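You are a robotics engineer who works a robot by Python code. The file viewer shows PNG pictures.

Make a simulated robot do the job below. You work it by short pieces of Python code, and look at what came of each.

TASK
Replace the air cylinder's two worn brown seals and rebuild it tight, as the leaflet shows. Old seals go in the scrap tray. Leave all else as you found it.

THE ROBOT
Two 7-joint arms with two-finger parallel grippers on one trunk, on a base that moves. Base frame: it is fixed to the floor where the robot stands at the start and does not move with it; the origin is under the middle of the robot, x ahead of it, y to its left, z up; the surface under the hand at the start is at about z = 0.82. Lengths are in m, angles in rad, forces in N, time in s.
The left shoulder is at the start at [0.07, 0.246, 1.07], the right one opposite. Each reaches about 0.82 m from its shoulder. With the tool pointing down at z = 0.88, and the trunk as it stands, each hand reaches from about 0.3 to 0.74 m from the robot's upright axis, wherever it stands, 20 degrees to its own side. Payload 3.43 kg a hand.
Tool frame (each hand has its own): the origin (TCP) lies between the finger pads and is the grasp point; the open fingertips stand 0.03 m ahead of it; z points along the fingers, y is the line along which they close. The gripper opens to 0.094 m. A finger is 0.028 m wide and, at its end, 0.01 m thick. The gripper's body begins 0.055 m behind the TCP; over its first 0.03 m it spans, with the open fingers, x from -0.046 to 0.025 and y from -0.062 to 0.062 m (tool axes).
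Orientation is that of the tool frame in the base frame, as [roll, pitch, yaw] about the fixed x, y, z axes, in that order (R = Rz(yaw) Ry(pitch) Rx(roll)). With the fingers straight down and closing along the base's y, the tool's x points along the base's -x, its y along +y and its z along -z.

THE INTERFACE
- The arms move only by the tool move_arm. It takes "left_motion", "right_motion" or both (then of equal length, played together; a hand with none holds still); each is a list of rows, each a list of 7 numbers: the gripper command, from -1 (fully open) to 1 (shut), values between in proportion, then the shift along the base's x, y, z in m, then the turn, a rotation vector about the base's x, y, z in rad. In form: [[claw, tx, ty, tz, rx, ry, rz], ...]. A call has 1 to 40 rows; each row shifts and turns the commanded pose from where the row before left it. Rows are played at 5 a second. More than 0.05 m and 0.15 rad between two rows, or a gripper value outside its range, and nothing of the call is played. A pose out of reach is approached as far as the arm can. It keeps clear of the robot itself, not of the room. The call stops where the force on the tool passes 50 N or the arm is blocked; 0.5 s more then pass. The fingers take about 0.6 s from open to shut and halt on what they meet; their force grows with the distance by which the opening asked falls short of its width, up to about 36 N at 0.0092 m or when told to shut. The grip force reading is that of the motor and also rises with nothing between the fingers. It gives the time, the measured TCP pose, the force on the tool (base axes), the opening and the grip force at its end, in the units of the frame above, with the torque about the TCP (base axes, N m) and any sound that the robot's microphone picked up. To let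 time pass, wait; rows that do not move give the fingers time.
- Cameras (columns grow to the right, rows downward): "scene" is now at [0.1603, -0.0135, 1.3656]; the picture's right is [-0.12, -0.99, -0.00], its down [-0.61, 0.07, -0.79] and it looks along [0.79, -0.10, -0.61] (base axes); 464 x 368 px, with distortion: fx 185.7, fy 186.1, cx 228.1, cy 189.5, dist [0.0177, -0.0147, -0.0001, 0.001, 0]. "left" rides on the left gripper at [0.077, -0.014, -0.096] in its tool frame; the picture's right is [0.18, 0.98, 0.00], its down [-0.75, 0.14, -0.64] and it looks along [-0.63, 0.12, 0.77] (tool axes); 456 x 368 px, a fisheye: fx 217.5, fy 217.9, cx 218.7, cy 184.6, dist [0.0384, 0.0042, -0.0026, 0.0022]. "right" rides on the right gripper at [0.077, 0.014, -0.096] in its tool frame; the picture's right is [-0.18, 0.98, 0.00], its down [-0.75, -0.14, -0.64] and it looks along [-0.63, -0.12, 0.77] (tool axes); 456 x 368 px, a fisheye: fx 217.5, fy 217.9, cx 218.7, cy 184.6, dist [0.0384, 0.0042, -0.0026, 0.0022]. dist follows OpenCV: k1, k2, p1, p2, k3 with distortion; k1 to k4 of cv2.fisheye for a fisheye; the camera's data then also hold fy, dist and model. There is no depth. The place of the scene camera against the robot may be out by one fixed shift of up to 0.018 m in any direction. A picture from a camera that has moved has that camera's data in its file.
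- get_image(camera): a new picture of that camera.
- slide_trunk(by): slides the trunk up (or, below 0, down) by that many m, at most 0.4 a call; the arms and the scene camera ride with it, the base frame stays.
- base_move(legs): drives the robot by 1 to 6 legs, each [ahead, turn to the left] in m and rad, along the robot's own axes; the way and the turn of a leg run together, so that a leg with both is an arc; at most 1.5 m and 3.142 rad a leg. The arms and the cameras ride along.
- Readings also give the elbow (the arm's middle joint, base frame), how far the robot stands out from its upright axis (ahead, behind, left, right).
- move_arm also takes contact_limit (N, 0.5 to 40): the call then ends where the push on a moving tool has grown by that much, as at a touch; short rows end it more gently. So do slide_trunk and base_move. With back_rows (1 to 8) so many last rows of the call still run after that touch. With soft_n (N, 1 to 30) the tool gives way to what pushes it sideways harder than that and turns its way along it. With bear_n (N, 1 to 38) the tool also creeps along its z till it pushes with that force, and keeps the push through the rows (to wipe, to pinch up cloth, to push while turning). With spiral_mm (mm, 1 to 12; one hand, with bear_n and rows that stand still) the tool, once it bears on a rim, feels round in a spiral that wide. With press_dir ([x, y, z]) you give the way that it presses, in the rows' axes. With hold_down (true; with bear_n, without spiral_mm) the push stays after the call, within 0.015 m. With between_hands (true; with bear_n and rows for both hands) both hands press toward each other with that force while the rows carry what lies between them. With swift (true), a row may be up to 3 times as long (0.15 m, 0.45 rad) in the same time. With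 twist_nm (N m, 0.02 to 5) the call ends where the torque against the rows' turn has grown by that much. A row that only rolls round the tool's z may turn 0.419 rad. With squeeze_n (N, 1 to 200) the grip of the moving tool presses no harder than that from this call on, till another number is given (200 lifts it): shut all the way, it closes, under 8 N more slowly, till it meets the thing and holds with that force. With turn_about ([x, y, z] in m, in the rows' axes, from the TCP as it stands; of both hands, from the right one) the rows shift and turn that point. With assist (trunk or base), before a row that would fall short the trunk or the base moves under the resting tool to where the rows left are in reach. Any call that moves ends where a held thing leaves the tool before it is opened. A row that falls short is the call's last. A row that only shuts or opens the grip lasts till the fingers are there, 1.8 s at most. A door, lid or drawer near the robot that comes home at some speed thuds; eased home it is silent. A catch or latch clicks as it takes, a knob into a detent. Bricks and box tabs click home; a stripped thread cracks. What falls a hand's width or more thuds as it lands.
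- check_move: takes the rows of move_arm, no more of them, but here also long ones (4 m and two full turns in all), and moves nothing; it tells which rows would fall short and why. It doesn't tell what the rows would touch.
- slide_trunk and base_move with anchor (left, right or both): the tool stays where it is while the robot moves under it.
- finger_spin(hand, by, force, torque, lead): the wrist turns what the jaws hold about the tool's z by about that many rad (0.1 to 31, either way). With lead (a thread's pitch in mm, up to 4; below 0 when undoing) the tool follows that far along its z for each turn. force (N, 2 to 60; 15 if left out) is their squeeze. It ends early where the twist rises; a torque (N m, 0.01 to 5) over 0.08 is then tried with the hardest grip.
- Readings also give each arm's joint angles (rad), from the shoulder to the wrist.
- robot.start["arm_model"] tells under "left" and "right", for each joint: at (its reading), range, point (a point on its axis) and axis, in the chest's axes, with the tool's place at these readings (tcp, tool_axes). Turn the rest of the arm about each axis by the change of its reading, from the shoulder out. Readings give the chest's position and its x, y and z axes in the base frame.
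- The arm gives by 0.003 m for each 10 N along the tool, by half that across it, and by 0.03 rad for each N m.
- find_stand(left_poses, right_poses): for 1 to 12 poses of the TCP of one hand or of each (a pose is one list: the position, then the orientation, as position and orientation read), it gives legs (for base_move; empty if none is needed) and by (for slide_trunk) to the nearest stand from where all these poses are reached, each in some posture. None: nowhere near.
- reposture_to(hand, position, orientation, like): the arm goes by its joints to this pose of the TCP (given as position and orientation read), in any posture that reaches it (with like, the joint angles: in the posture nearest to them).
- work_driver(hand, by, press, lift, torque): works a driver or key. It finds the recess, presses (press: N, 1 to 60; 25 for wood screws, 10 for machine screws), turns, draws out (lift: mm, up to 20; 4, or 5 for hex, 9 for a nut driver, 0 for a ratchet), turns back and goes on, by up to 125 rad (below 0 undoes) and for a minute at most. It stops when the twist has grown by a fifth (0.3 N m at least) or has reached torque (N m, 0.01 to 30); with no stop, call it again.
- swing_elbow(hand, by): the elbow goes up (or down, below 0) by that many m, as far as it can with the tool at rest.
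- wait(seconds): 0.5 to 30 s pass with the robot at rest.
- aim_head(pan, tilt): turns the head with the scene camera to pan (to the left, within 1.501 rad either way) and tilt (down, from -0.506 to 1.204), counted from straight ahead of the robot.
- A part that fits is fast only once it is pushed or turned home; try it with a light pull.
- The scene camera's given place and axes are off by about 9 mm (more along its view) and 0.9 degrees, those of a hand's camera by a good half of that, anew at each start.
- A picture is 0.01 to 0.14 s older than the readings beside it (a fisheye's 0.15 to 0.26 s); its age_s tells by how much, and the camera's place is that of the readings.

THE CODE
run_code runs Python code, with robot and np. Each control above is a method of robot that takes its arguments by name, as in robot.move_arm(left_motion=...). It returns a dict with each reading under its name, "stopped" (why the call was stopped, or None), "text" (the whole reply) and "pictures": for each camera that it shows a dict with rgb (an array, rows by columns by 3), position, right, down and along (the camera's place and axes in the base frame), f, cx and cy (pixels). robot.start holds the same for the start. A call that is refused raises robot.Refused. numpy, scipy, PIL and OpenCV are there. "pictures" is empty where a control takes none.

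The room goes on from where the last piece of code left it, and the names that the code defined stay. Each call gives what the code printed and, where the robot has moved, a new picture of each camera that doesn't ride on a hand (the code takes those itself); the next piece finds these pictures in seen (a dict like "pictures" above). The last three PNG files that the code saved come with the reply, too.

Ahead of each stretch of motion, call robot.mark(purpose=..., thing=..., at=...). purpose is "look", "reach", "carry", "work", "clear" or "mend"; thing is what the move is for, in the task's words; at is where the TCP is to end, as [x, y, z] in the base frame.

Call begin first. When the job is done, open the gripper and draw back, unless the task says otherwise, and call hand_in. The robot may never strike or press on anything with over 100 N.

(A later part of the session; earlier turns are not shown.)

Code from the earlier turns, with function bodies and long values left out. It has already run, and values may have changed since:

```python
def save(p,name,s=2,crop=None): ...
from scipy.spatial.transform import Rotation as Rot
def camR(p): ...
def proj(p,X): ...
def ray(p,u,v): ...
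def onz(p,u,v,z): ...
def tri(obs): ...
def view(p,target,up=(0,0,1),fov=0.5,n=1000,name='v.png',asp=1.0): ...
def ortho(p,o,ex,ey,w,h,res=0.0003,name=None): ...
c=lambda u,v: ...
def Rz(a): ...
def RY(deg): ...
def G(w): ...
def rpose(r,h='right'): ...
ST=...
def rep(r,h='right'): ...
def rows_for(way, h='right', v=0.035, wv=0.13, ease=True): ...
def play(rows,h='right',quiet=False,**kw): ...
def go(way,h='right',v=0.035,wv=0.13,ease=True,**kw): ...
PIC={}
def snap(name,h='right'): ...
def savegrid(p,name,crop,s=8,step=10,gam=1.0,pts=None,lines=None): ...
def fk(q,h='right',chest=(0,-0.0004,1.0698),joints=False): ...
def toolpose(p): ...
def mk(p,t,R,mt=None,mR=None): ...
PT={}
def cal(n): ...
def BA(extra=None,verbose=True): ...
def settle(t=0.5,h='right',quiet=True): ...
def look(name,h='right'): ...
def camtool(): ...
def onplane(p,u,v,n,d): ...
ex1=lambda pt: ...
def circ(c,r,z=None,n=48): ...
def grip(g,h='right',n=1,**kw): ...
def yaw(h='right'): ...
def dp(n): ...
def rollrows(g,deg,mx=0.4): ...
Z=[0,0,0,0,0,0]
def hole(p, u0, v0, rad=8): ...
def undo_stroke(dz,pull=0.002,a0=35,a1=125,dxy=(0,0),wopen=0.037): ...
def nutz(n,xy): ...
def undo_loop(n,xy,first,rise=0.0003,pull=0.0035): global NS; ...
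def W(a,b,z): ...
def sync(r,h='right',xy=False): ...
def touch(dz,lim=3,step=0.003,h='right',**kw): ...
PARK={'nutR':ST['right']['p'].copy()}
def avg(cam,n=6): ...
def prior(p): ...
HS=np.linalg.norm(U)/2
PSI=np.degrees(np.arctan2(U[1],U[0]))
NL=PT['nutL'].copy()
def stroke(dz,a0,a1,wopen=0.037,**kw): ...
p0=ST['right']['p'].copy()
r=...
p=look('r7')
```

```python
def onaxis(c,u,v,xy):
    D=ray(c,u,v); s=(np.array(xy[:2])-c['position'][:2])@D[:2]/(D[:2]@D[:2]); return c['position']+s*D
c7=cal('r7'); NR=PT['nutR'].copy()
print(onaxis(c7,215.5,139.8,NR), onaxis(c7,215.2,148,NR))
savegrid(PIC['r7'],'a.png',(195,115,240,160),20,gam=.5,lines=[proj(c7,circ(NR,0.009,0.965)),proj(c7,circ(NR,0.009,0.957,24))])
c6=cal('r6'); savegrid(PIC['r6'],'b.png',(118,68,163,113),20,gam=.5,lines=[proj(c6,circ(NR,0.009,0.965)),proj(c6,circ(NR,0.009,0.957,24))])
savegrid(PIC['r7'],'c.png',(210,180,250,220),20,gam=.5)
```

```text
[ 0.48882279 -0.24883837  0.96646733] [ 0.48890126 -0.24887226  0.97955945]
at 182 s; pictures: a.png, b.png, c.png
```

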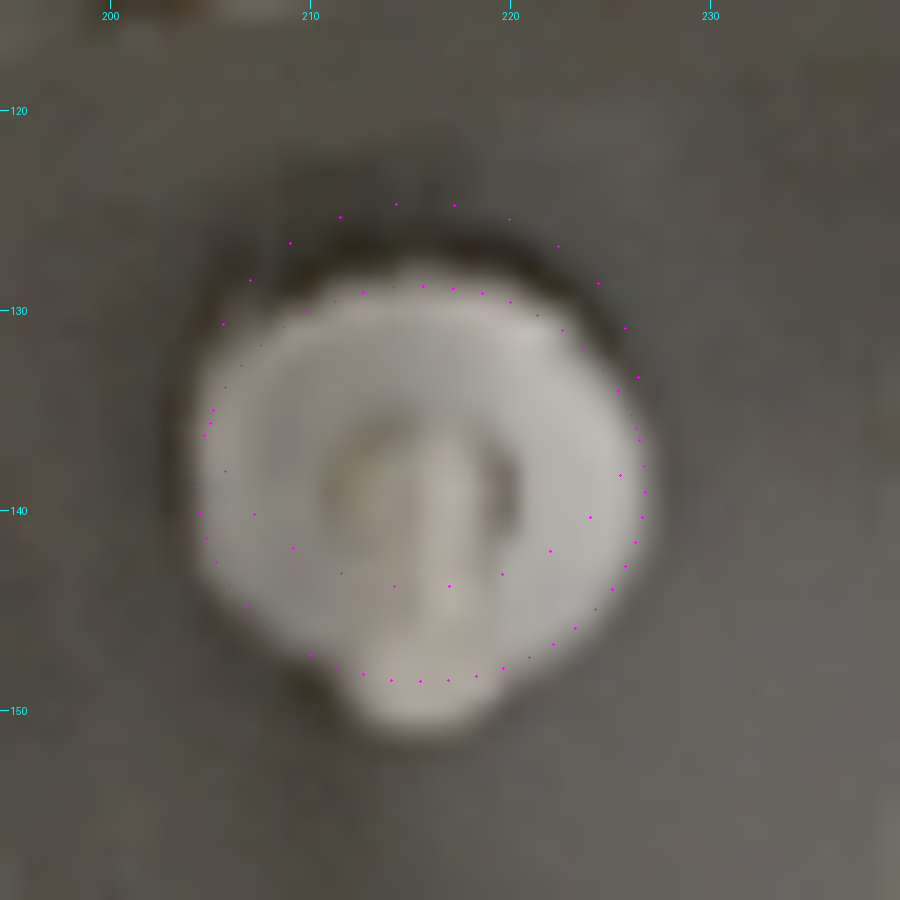

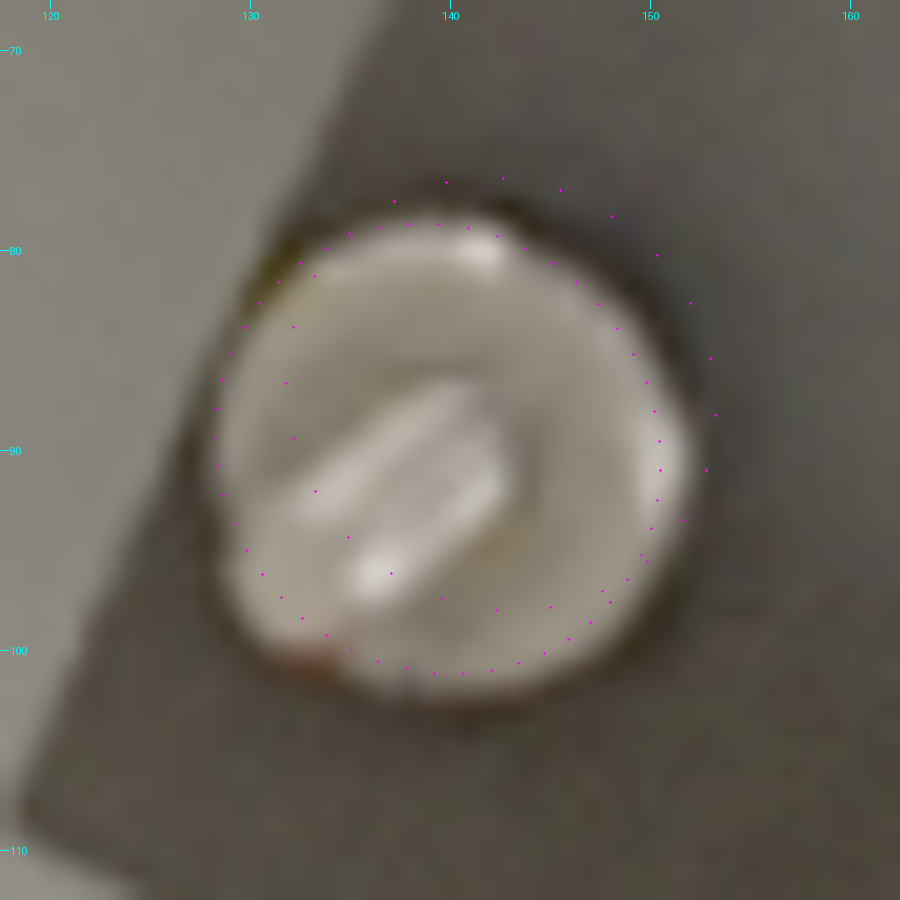

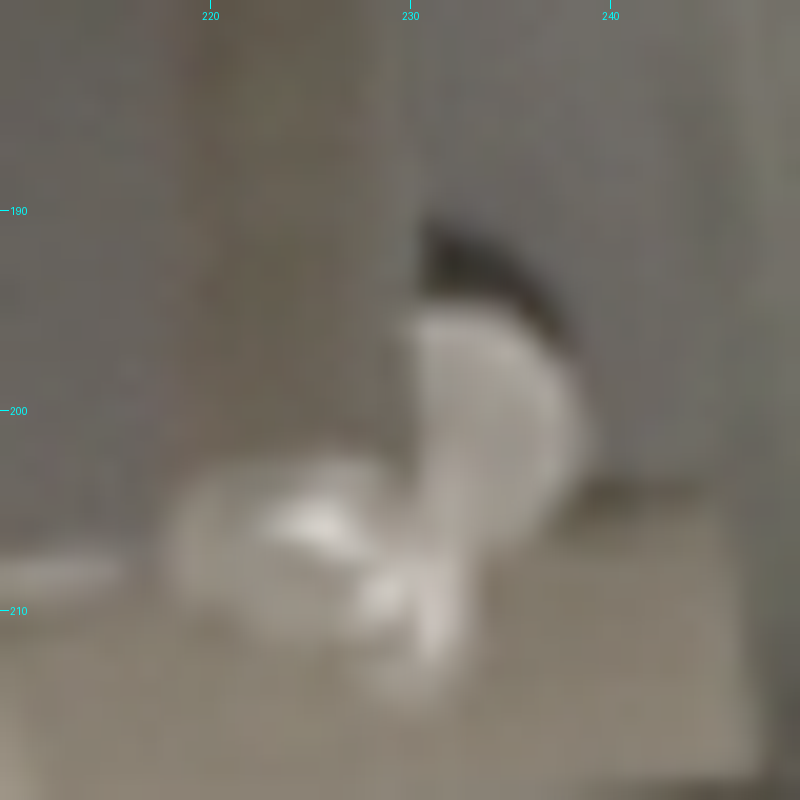

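```python
def est(h='right'):
    p=snap('e',h); return prior(p)
r=go([(W(0,-HS,0.995)+[0.001,-0.0005,0],None,G(0.028))],v=0.012)
r=touch(-0.013,3,step=0.002)
p=look('t'); dp('t'); print(prior(p)[0]); savegrid(p,'a.png',(170,110,280,210),9,gam=.7)
```

```text
t 183.3 stop None p [ 0.489  -0.2487  0.9952] p-cmd mm [-0.8  0.6  0.2] rot err mrad [ 0.  6. -6.] F [-0.5, 0.5, 0.1] T [0.01, -0.01, 0.01] w 0.0288 gf 0.0
  > right joints allow a turn about the tool's z of: [1.047, -4.887]
t 185.1 stop stopped in row 6 (right hand): the force on the tool changed by as much as was asked; the commanded pose now lies on the row's line, as far along as the tool got p [ 0.4887 -0.2482  0.9883] p-cmd mm [-1.1  1.1  0. ] rot err mrad [-0.  4. -6.] F [-0.8, -0.1, 0.6] T [0.02, -0.01, -0.01] w 0.0288 gf 0.1
  > right joints allow a turn about the tool's z of: [1.047, -4.887]
  > stopped in row 6 (right hand): the force on the tool changed by as much as was asked; the commanded pose now lies on the row's line, as far along as the tool got
t cam [-1.8  1.6  0.8] [-1.   3.7 -2. ] read [-1.   1.1  0. ] fk [-1.3  1.2 -0.9]
[ 0.48863924 -0.24783621  0.98834894]
at 186 s; pictures: scene, a.png
```

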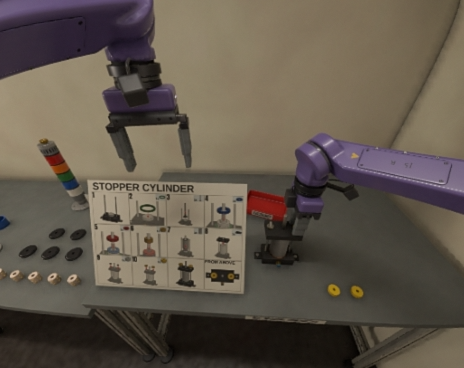

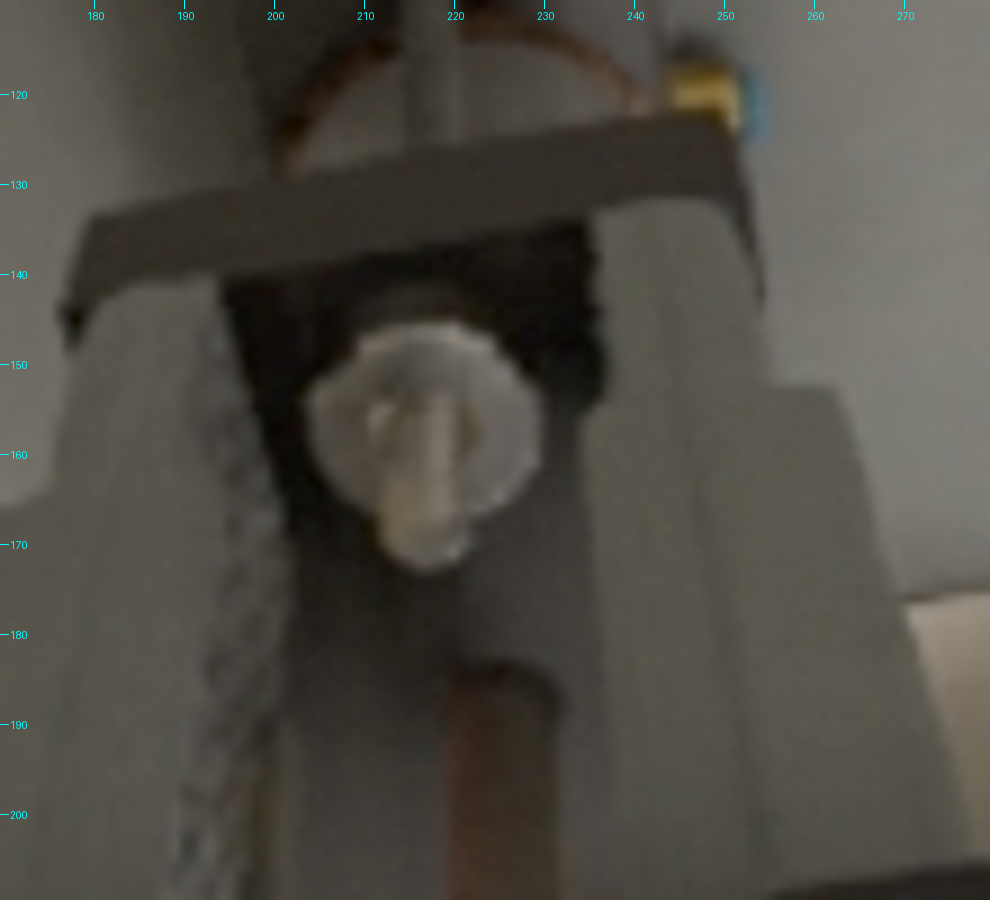

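```python
ZCAP=0.958
r=play([[ST['right']['g'],0,0,0.001,0,0,0],[1]+Z,[1]+Z],squeeze_n=18)
p=look('wR'); savegrid(p,'a.png',(170,110,280,210),9,gam=.7)
robot.mark(purpose='carry',thing='right washer',at=list(W(-0.035,-0.14,0.852)))
p0=ST['right']['p'].copy()
r=go([(p0+[0,0,0.03],None,1)],v=0.012)
p=look('t'); savegrid(p,'b.png',(170,110,280,210),9,gam=.7)
```

```text
t 186.8 stop None p [ 0.4888 -0.2478  0.9898] p-cmd mm [-1.   1.5  0.5] rot err mrad [-1. -5. -4.] F [0.1, 0.7, 1.7] T [0.03, 0.02, 0.0] w 0.0167 gf 16.7
  > right joints allow a turn about the tool's z of: [1.047, -4.887]
t 188.7 stop None p [ 0.4885 -0.2472  1.0204] p-cmd mm [-1.3  2.1  1.1] rot err mrad [-3. -3. -4.] F [-0.6, -0.6, -0.4] T [0.01, 0.04, 0.0] w 0.0167 gf 16.7
  > right joints allow a turn about the tool's z of: [1.047, -4.887]
at 189 s; pictures: scene, a.png, b.png
```

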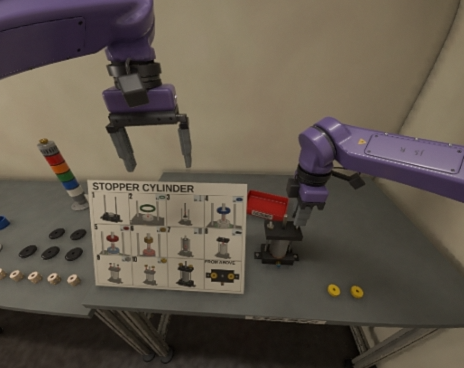

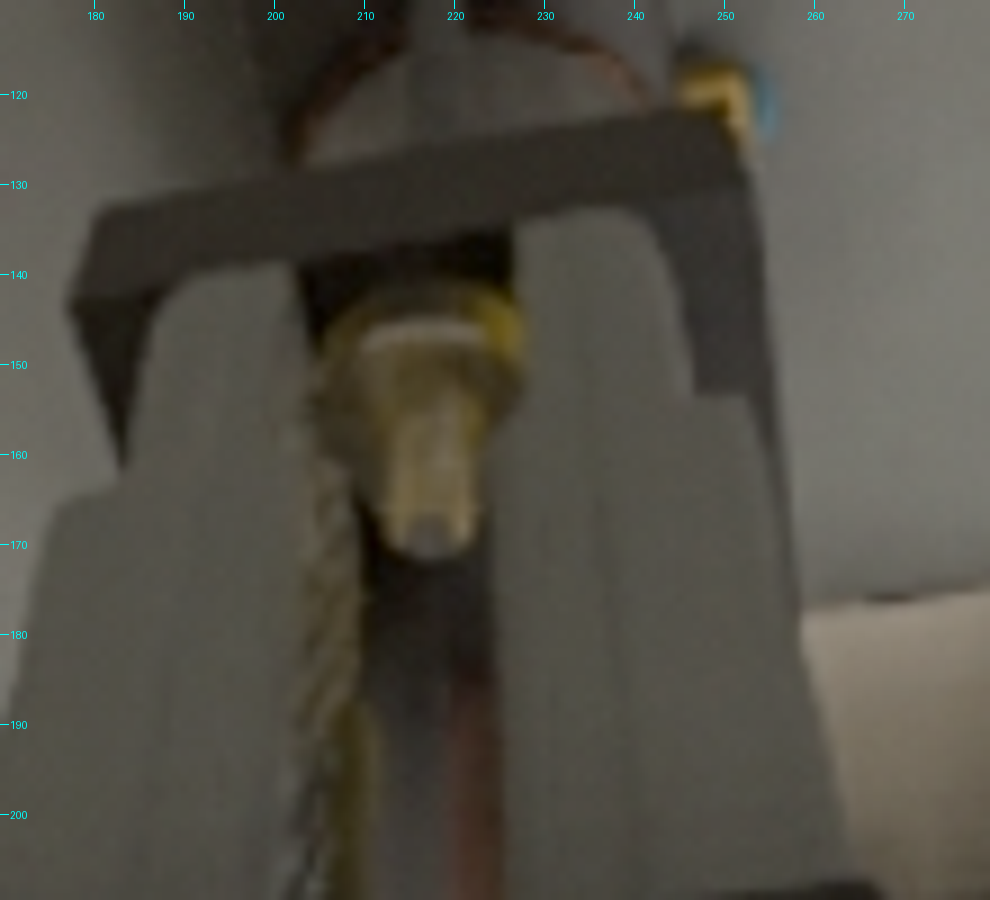

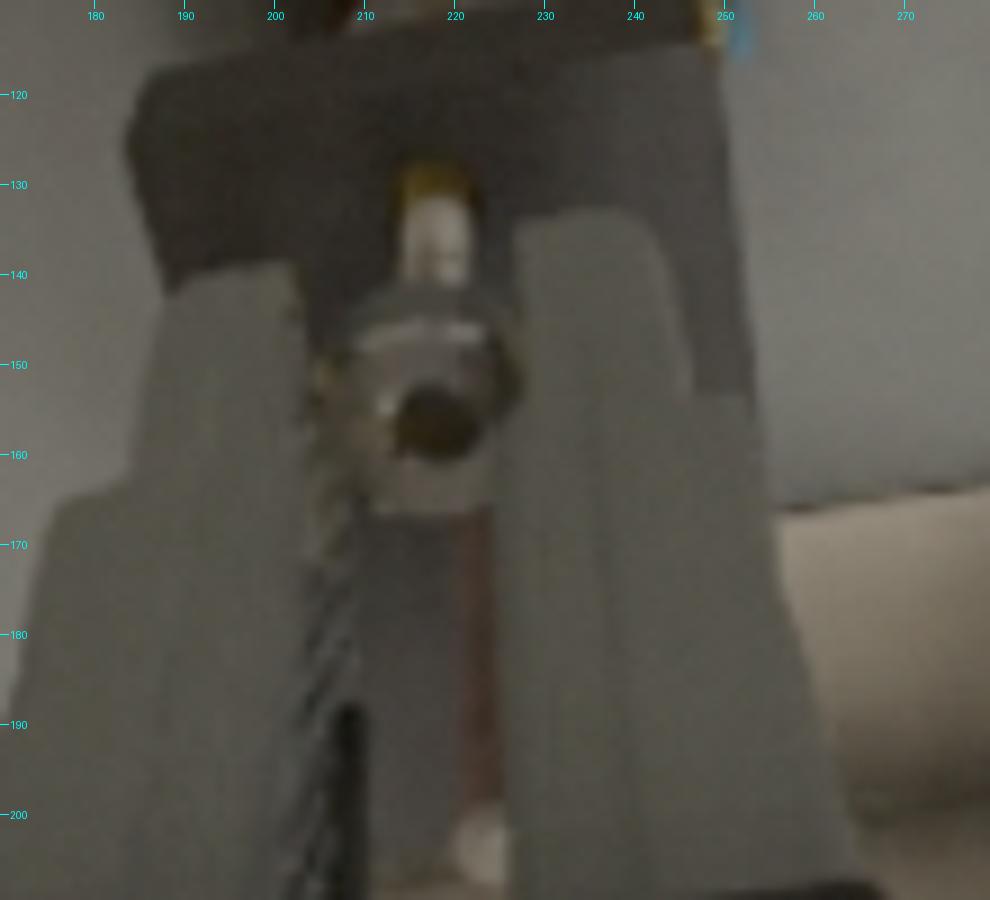

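```python
r=go([(W(-0.01,-0.10,1.01),None,1),(W(-0.035,-0.14,0.93),None,1),(W(-0.035,-0.14,0.864),None,1)])
r=touch(-0.02,3)
PARK['wR']=ST['right']['p'].copy()
p=look('t'); dp('t'); savegrid(p,'a.png',(170,110,280,210),9,gam=.7)
robot.mark(purpose='clear',thing='right washer',at=list(ST['right']['p']+[0,0,0.04]))
r=grip(G(0.032),quiet=True)
robot.mark(purpose='reach',thing='left washer',at=list(W(0,HS,0.989)))
p0=ST['right']['p'].copy()
r=go([(p0+[0,0,0.04],None,None),(W(-0.02,-0.10,1.02),None,None),(W(0,-0.05,1.058),None,None),(W(0,HS-0.004,1.055),None,None),(W(0,HS,1.02),None,G(0.03))])
p=look('r8'); dp('r8'); savegrid(p,'b.png',(160,75,290,205),9,gam=.7,pts=proj(cal('r8'),list(PT.values())))
```

```text
t 191.4 stop None p [ 0.4321 -0.3443  0.8639] p-cmd mm [-2.6  0.  -0.1] rot err mrad [ 1.  5. -3.] F [-0.2, -1.3, 0.5] T [-0.02, 0.02, -0.02] w 0.0167 gf 16.6
  > right joints allow a turn about the tool's z of: [1.047, -4.887]
t 193.2 stop stopped in row 7 (right hand): the force on the tool changed by as much as was asked; the commanded pose now lies on the row's line, as far along as the tool got p [ 0.4338 -0.3442  0.8514] p-cmd mm [-0.9  0.1  0. ] rot err mrad [ 1.  2. -3.] F [0.0, -0.1, -0.5] T [0.0, 0.0, 0.01] w 0.0166 gf 16.0
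  > right joints allow a turn about the tool's z of: [1.047, -4.887]
  > stopped in row 7 (right hand): the force on the tool changed by as much as was asked; the commanded pose now lies on the row's line, as far along as the tool got
t cam [-1.1  1.   0.5] [ 1.7  1.5 -3.4] read [-1.   0.2  0. ] fk [-2.   0.1 -0.9]
t 197.7 stop None p [ 0.5011 -0.1793  1.0208] p-cmd mm [-1.3 -1.1  0.8] rot err mrad [ 0.  2. -2.] F [-0.3, 0.0, 0.9] T [0.03, 0.01, 0.0] w 0.0297 gf 0.0
  > right joints allow a turn about the tool's z of: [0.873, -4.887]
r8 cam [-2.2  1.3  0.6] [-0.9 -0.1 -0.3] read [-1.4 -0.9  0.9] fk [-2.6  0.5  0.2]
at 198 s; pictures: scene, a.png, b.png
```

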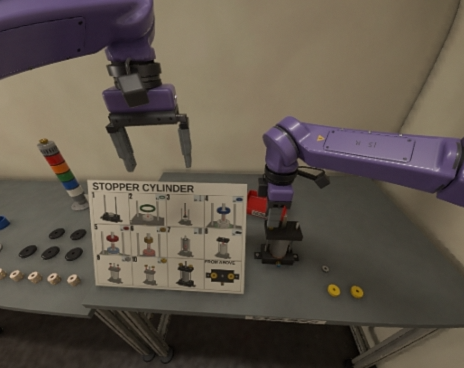

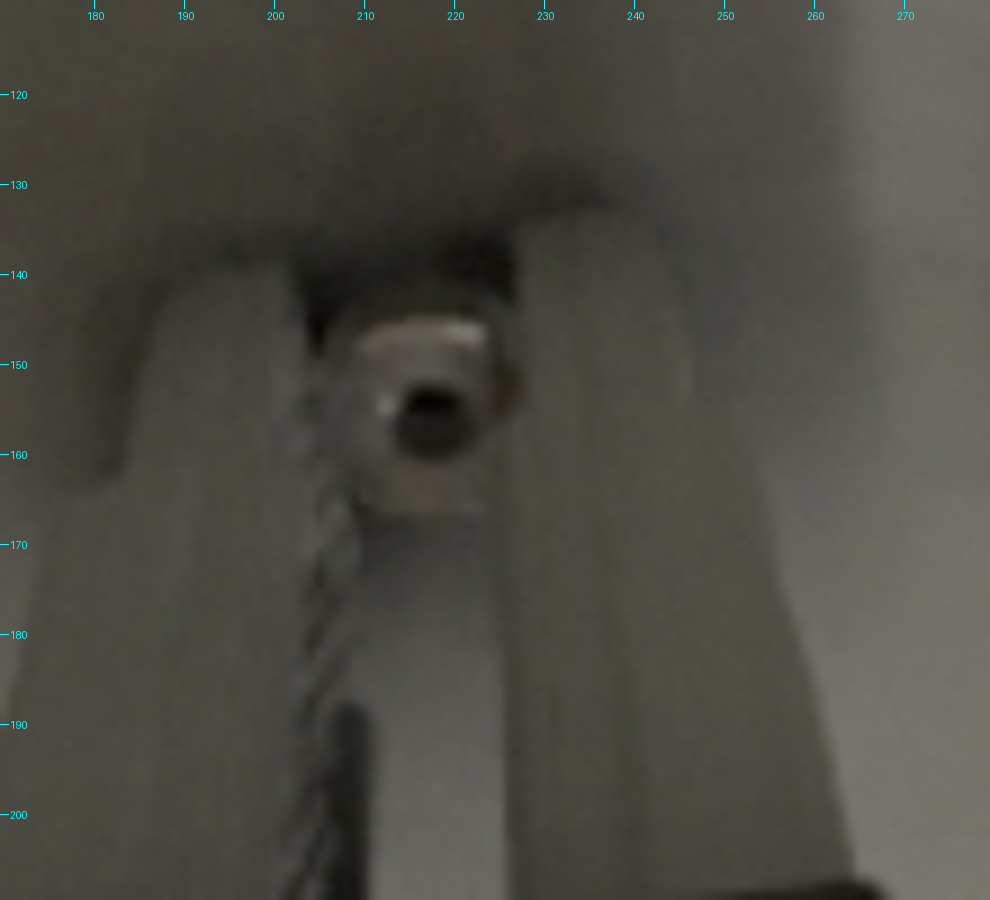

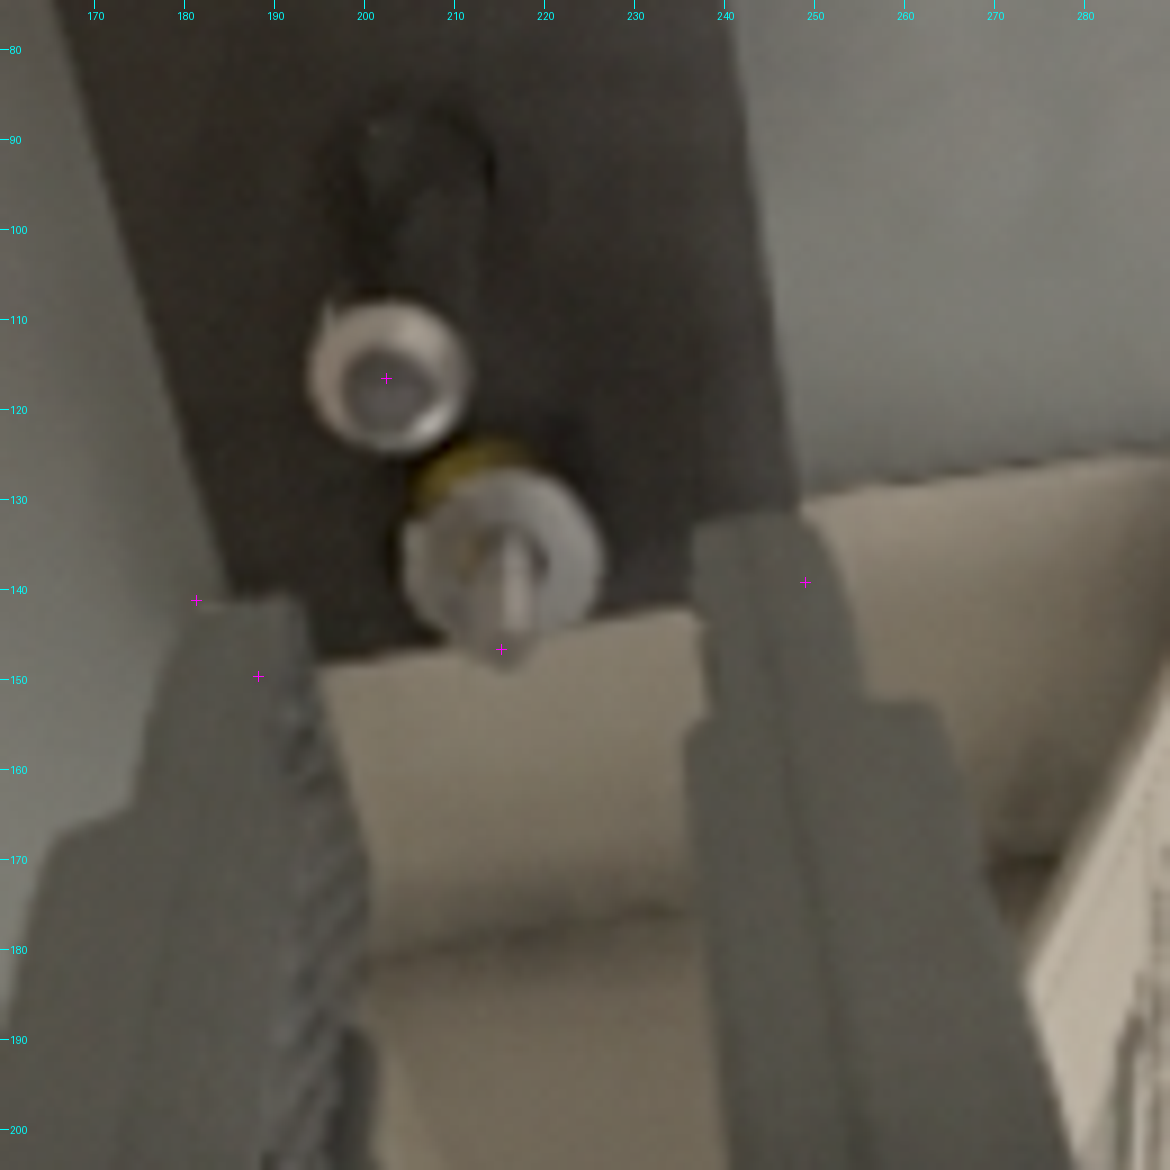

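```python
ST['right']['p']=ST['right']['p']+np.array([-0.0012,0.0004,0.0002])
r=go([(W(0,HS,0.9897),None,G(0.028))],v=0.01)
r=grip(1,n=2,squeeze_n=18)
p=snap('wL'); savegrid(p,'a.png',(170,110,280,210),9,gam=.7)
if 0.014<r['right_gripper_width']<0.02:
    robot.mark(purpose='carry',thing='left washer',at=list(W(-0.035,-0.20,0.852)))
    p0=ST['right']['p'].copy()
    r=go([(p0+[0,0,0.026],None,1)],v=0.012)
    r=go([(W(0,HS,1.056),None,1),(W(-0.01,-0.06,1.052),None,1),(W(-0.035,-0.19,0.95),None,1),(W(-0.035,-0.20,0.864),None,1)])
    r=touch(-0.02,3)
    PARK['wL']=ST['right']['p'].copy()
    p=look('t'); dp('t'); savegrid(p,'b.png',(170,110,280,230),9,gam=.7)
```

```text
t 199.9 stop None p [ 0.5006 -0.1776  0.9905] p-cmd mm [-1.8  0.6  0.8] rot err mrad [-1.  4. -2.] F [0.2, -0.1, 0.3] T [0.0, -0.02, 0.01] w 0.0285 gf 0.0
  > right joints allow a turn about the tool's z of: [0.873, -5.061]
t 201.1 stop None p [ 0.5008 -0.1777  0.9908] p-cmd mm [-1.6  0.5  1.1] rot err mrad [-1.  4. -3.] F [-0.3, 0.3, 0.3] T [0.01, 0.05, 0.02] w 0.0167 gf 17.7
  > right joints allow a turn about the tool's z of: [0.873, -5.061]
t 202.5 stop None p [ 0.5031 -0.1789  1.0152] p-cmd mm [ 0.7 -0.7 -0.5] rot err mrad [-2.  2. -3.] F [-0.2, -0.2, -0.6] T [-0.01, 0.02, 0.01] w 0.0166 gf 16.4
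  > right joints allow a turn about the tool's z of: [0.873, -4.887]
t 205.7 stop None p [ 0.42   -0.4036  0.8644] p-cmd mm [-3.3 -0.4  0.4] rot err mrad [-2.  2. -3.] F [-0.4, -0.6, -0.5] T [-0.01, 0.0, 0.03] w 0.0166 gf 17.5
  > right joints allow a turn about the tool's z of: [1.222, -4.712]
t 207.6 stop stopped in row 7 (right hand): the force on the tool changed by as much as was asked; the commanded pose now lies on the row's line, as far along as the tool got p [ 0.4228 -0.4038  0.852 ] p-cmd mm [-0.5 -0.6  0. ] rot err mrad [-2.  2. -3.] F [0.1, -0.5, 0.3] T [0.0, 0.0, 0.01] w 0.0166 gf 16.9
  > right joints allow a turn about the tool's z of: [1.222, -4.712]
  > stopped in row 7 (right hand): the force on the tool changed by as much as was asked; the commanded pose now lies on the row's line, as far along as the tool got
t cam [-0.8  0.6 -0.8] [-1.9  1.3 -1.2] read [-0.7 -0.6  0. ] fk [-0.8 -0.8 -1.3]
at 208 s; pictures: scene, a.png, b.png
```

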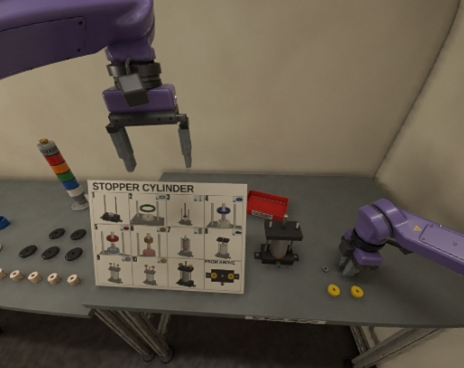

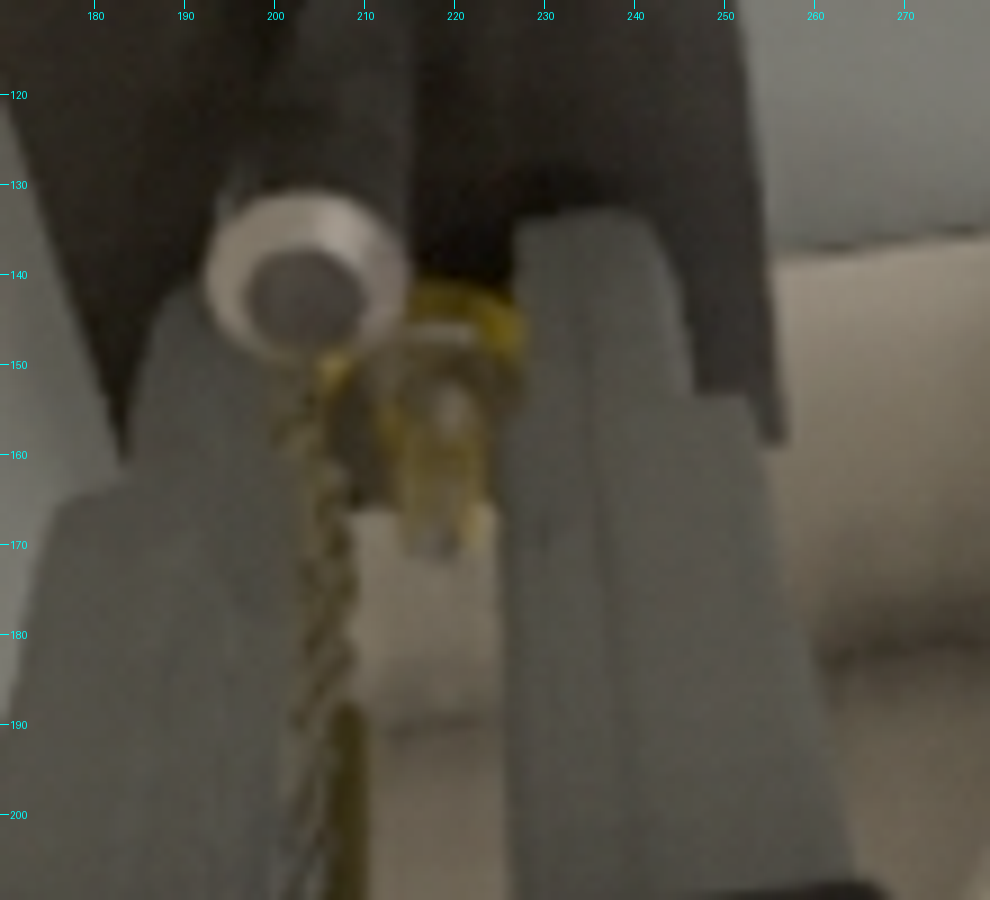

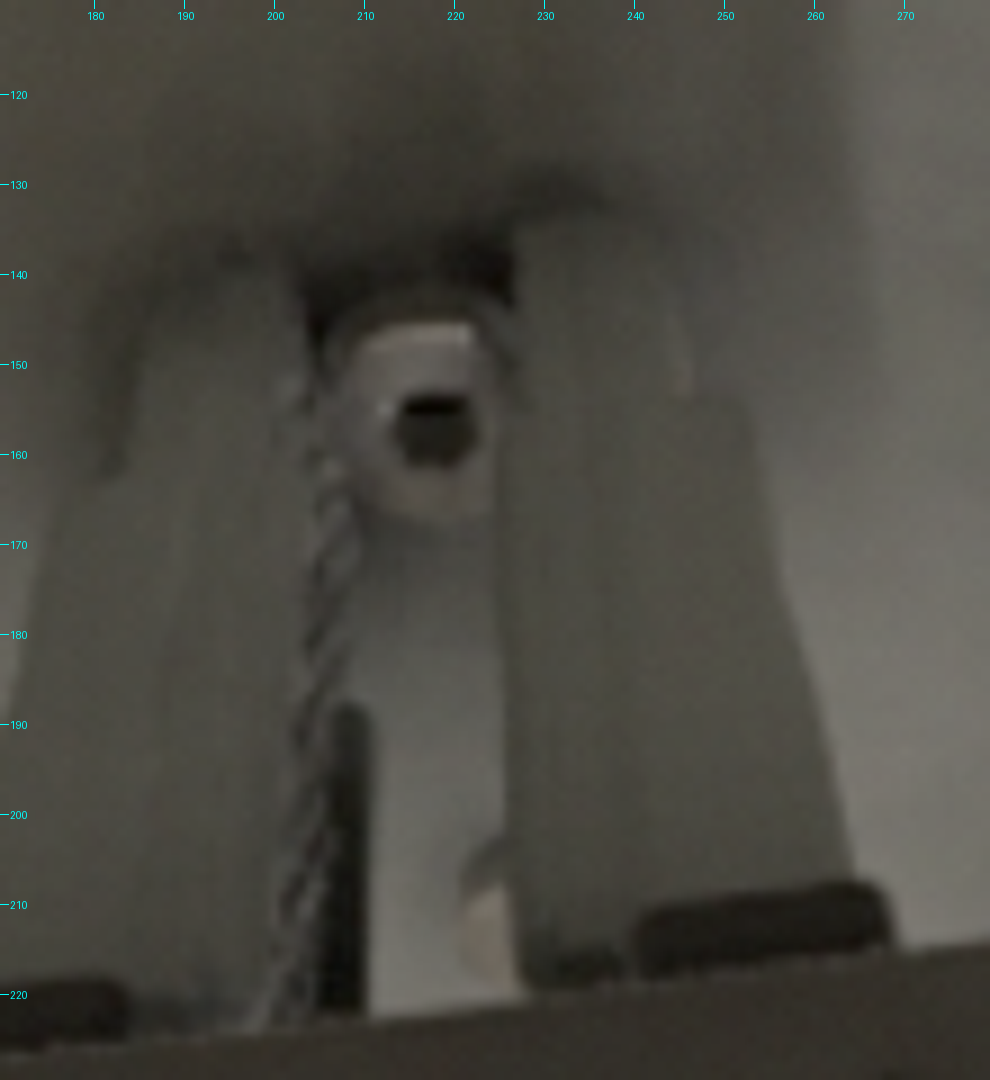

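```python
print('cap bottom corner',onaxis(c7,183.3,120,PT['cap1']), onaxis(cal('wR'),180.5,132.3,PT['cap1']),onaxis(cal('wR'),177,142.7,PT['cap1']))
robot.mark(purpose='clear',thing='left washer',at=list(ST['right']['p']+[0,0,0.04]))
r=grip(G(0.032),quiet=True)
robot.mark(purpose='reach',thing='top cap',at=list(W(0,0,0.976)))
p0=ST['right']['p'].copy()
r=go([(p0+[0,0,0.04],None,None),(W(-0.01,-0.11,1.01),None,G(0.07)),(W(0,-0.03,1.025),None,None),(W(0,0,1.01),None,G(0.07))])
p=look('r9'); dp('r9'); savegrid(p,'b.png',(150,65,300,215),8,gam=.6,pts=proj(cal('r9'),list(PT.values())))
```

```text
cap bottom corner [ 0.51380913 -0.26513284  0.93863016] [ 0.5141955  -0.26550724  0.93798518] [ 0.51415649 -0.2654691   0.95512978]
t 211.4 stop None p [ 0.4929 -0.2105  1.0067] p-cmd mm [-2.7  3.  -3.3] rot err mrad [ 2.  0. -2.] F [0.9, 0.4, -0.6] T [0.02, 0.0, -0.03] w 0.0695 gf 0.1
  > right joints allow a turn about the tool's z of: [1.047, -4.887]
r9 cam [-2.   2.2 -3.5] [ 1.  -1.3 -0.5] read [-2.8  2.7 -3.3] fk [-2.9  2.3 -2.5]
at 212 s; pictures: scene, b.png
```

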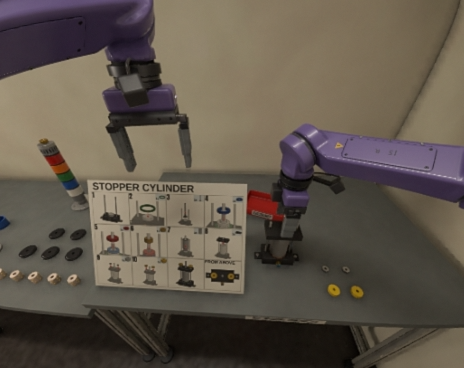

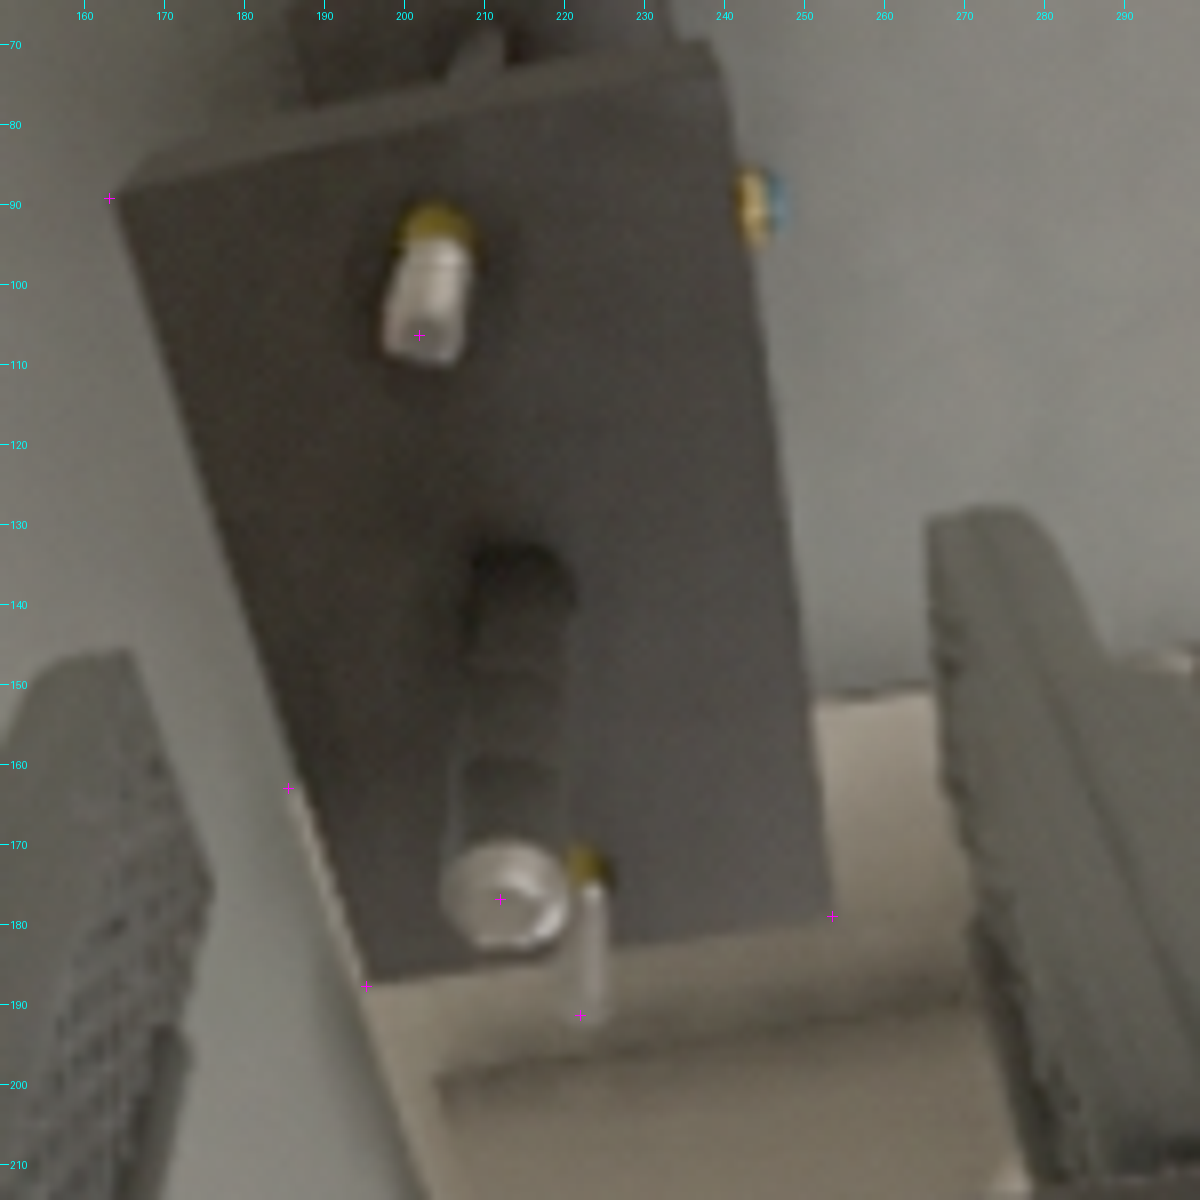

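```python
def smooth(p,g=None,R=None,n=None,h='right',v=0.012):
    s=ST[h]; d=np.array(p,float)-s['p']; g1=s['g'] if g is None else g
    rv=np.zeros(3) if R is None else Rot.from_matrix(R@s['R'].T).as_rotvec()
    if n is None: n=max(3,int(np.ceil(max(np.linalg.norm(d)/v,np.linalg.norm(rv)/0.12)*1.9)))
    t=np.linspace(0,1,n+1); f=10*t**3-15*t**4+6*t**5
    return [[float(np.clip(s['g']+(g1-s['g'])*f[i+1],-1,1)),*map(float,d*(f[i+1]-f[i])),*map(float,rv*(f[i+1]-f[i]))] for i in range(n)]
r=play(smooth(W(0,0,0.9725),G(0.066),n=8))
r=grip(1,n=2,squeeze_n=30)
p=look('cap0'); dp('cap0'); savegrid(p,'a.png',(140,65,310,235),7,gam=.6,pts=proj(cal('cap0'),list(PT.values())))
```

```text
t 214.1 stop None p [ 0.4952 -0.2134  0.9707] p-cmd mm [-0.4  0.1 -1.8] rot err mrad [ 2.  0. -1.] F [0.6, -0.8, 0.4] T [-0.01, -0.03, 0.03] w 0.0663 gf 0.2
  > right joints allow a turn about the tool's z of: [0.873, -5.061]
t 214.9 stop None p [ 0.4954 -0.2134  0.9706] p-cmd mm [-0.2  0.1 -1.9] rot err mrad [ 2.  0. -1.] F [0.0, 0.4, -0.3] T [0.02, -0.05, 0.0] w 0.0557 gf 28.8
  > right joints allow a turn about the tool's z of: [0.873, -5.061]
cap0 cam [-1.1  0.9 -0.8] [ 2.5 -0.9  0.7] read [-0.2  0.1 -1.9] fk [-0.5  0.2 -1.8]
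at 215 s; pictures: scene, a.png
```

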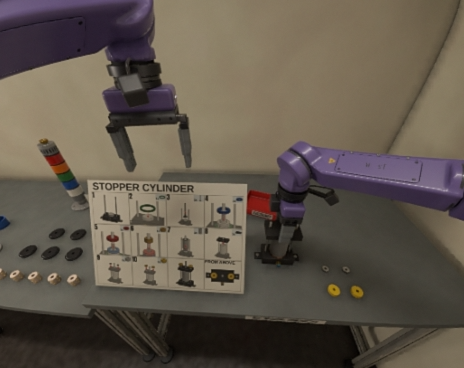

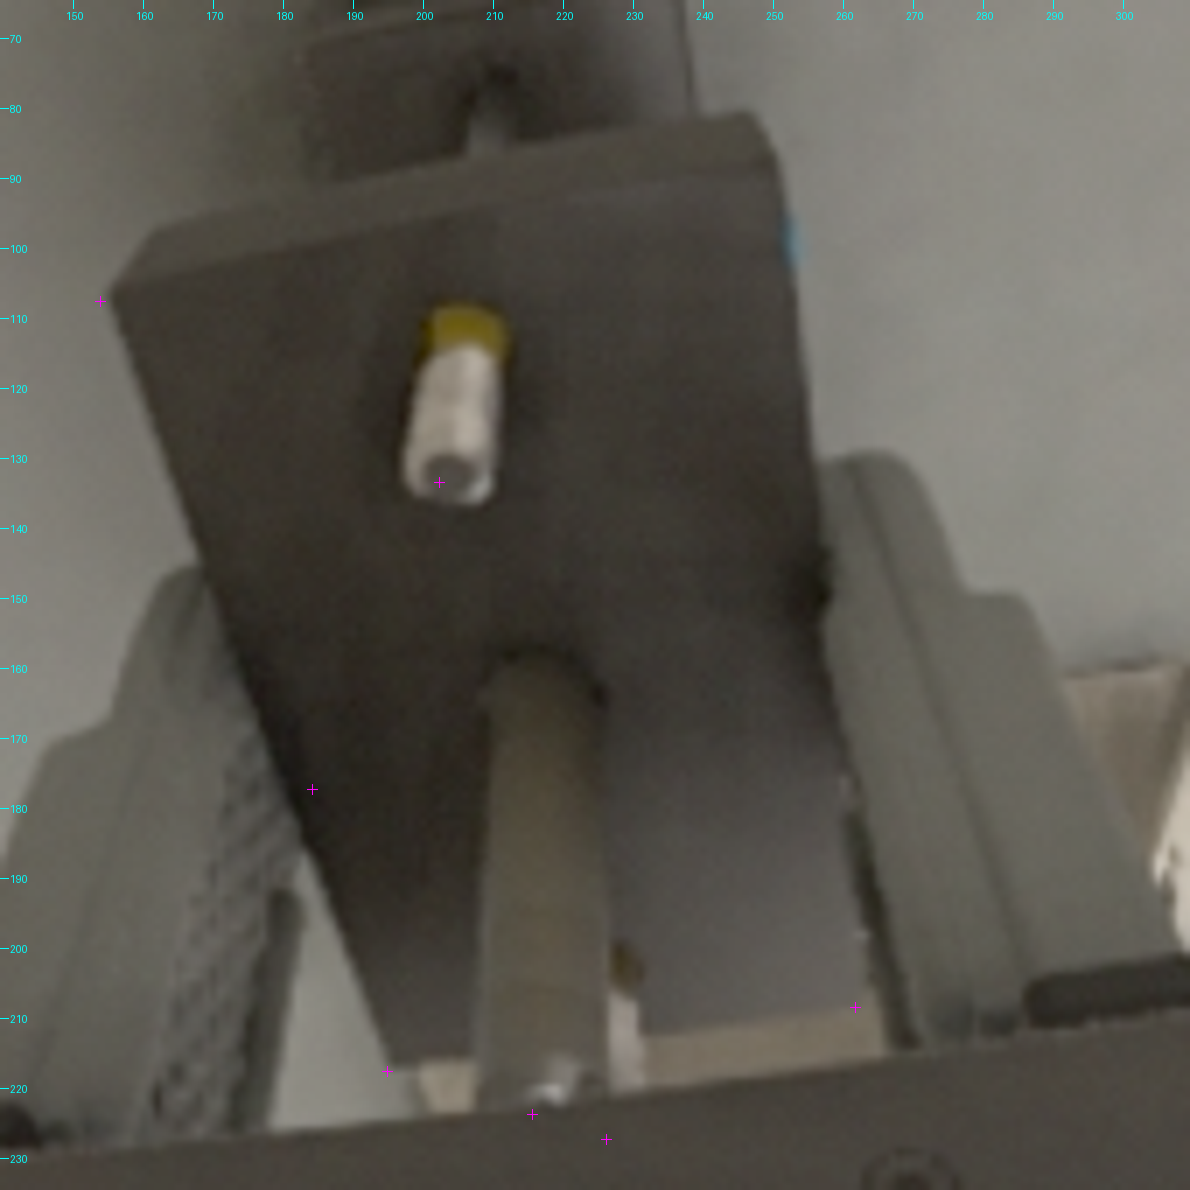

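```python
robot.mark(purpose='carry',thing='top cap',at=list(W(0.05,-0.19,0.86)))
r=touch(0.085,15,step=0.005)
p=look('cap1'); savegrid(p,'a.png',(140,65,310,235),7,gam=.6)
s=robot.get_image(camera='scene')['pictures']['scene']; savegrid(s,'b.png',(245,170,325,275),11,gam=.7)
l=robot.get_image(camera='left')['pictures']['left']; savegrid(l,'c.png',(0,25,120,125),9,gam=.7)
```

```text
t 219.3 stop None p [ 0.4961 -0.213   1.0566] p-cmd mm [ 0.5  0.5 -0.9] rot err mrad [ 2.  0. -1.] F [0.1, -0.3, -2.8] T [-0.01, 0.05, -0.01] w 0.0557 gf 28.8
  > right joints allow a turn about the tool's z of: [1.047, -4.887]
at 220 s; pictures: scene, a.png, b.png, c.png
```

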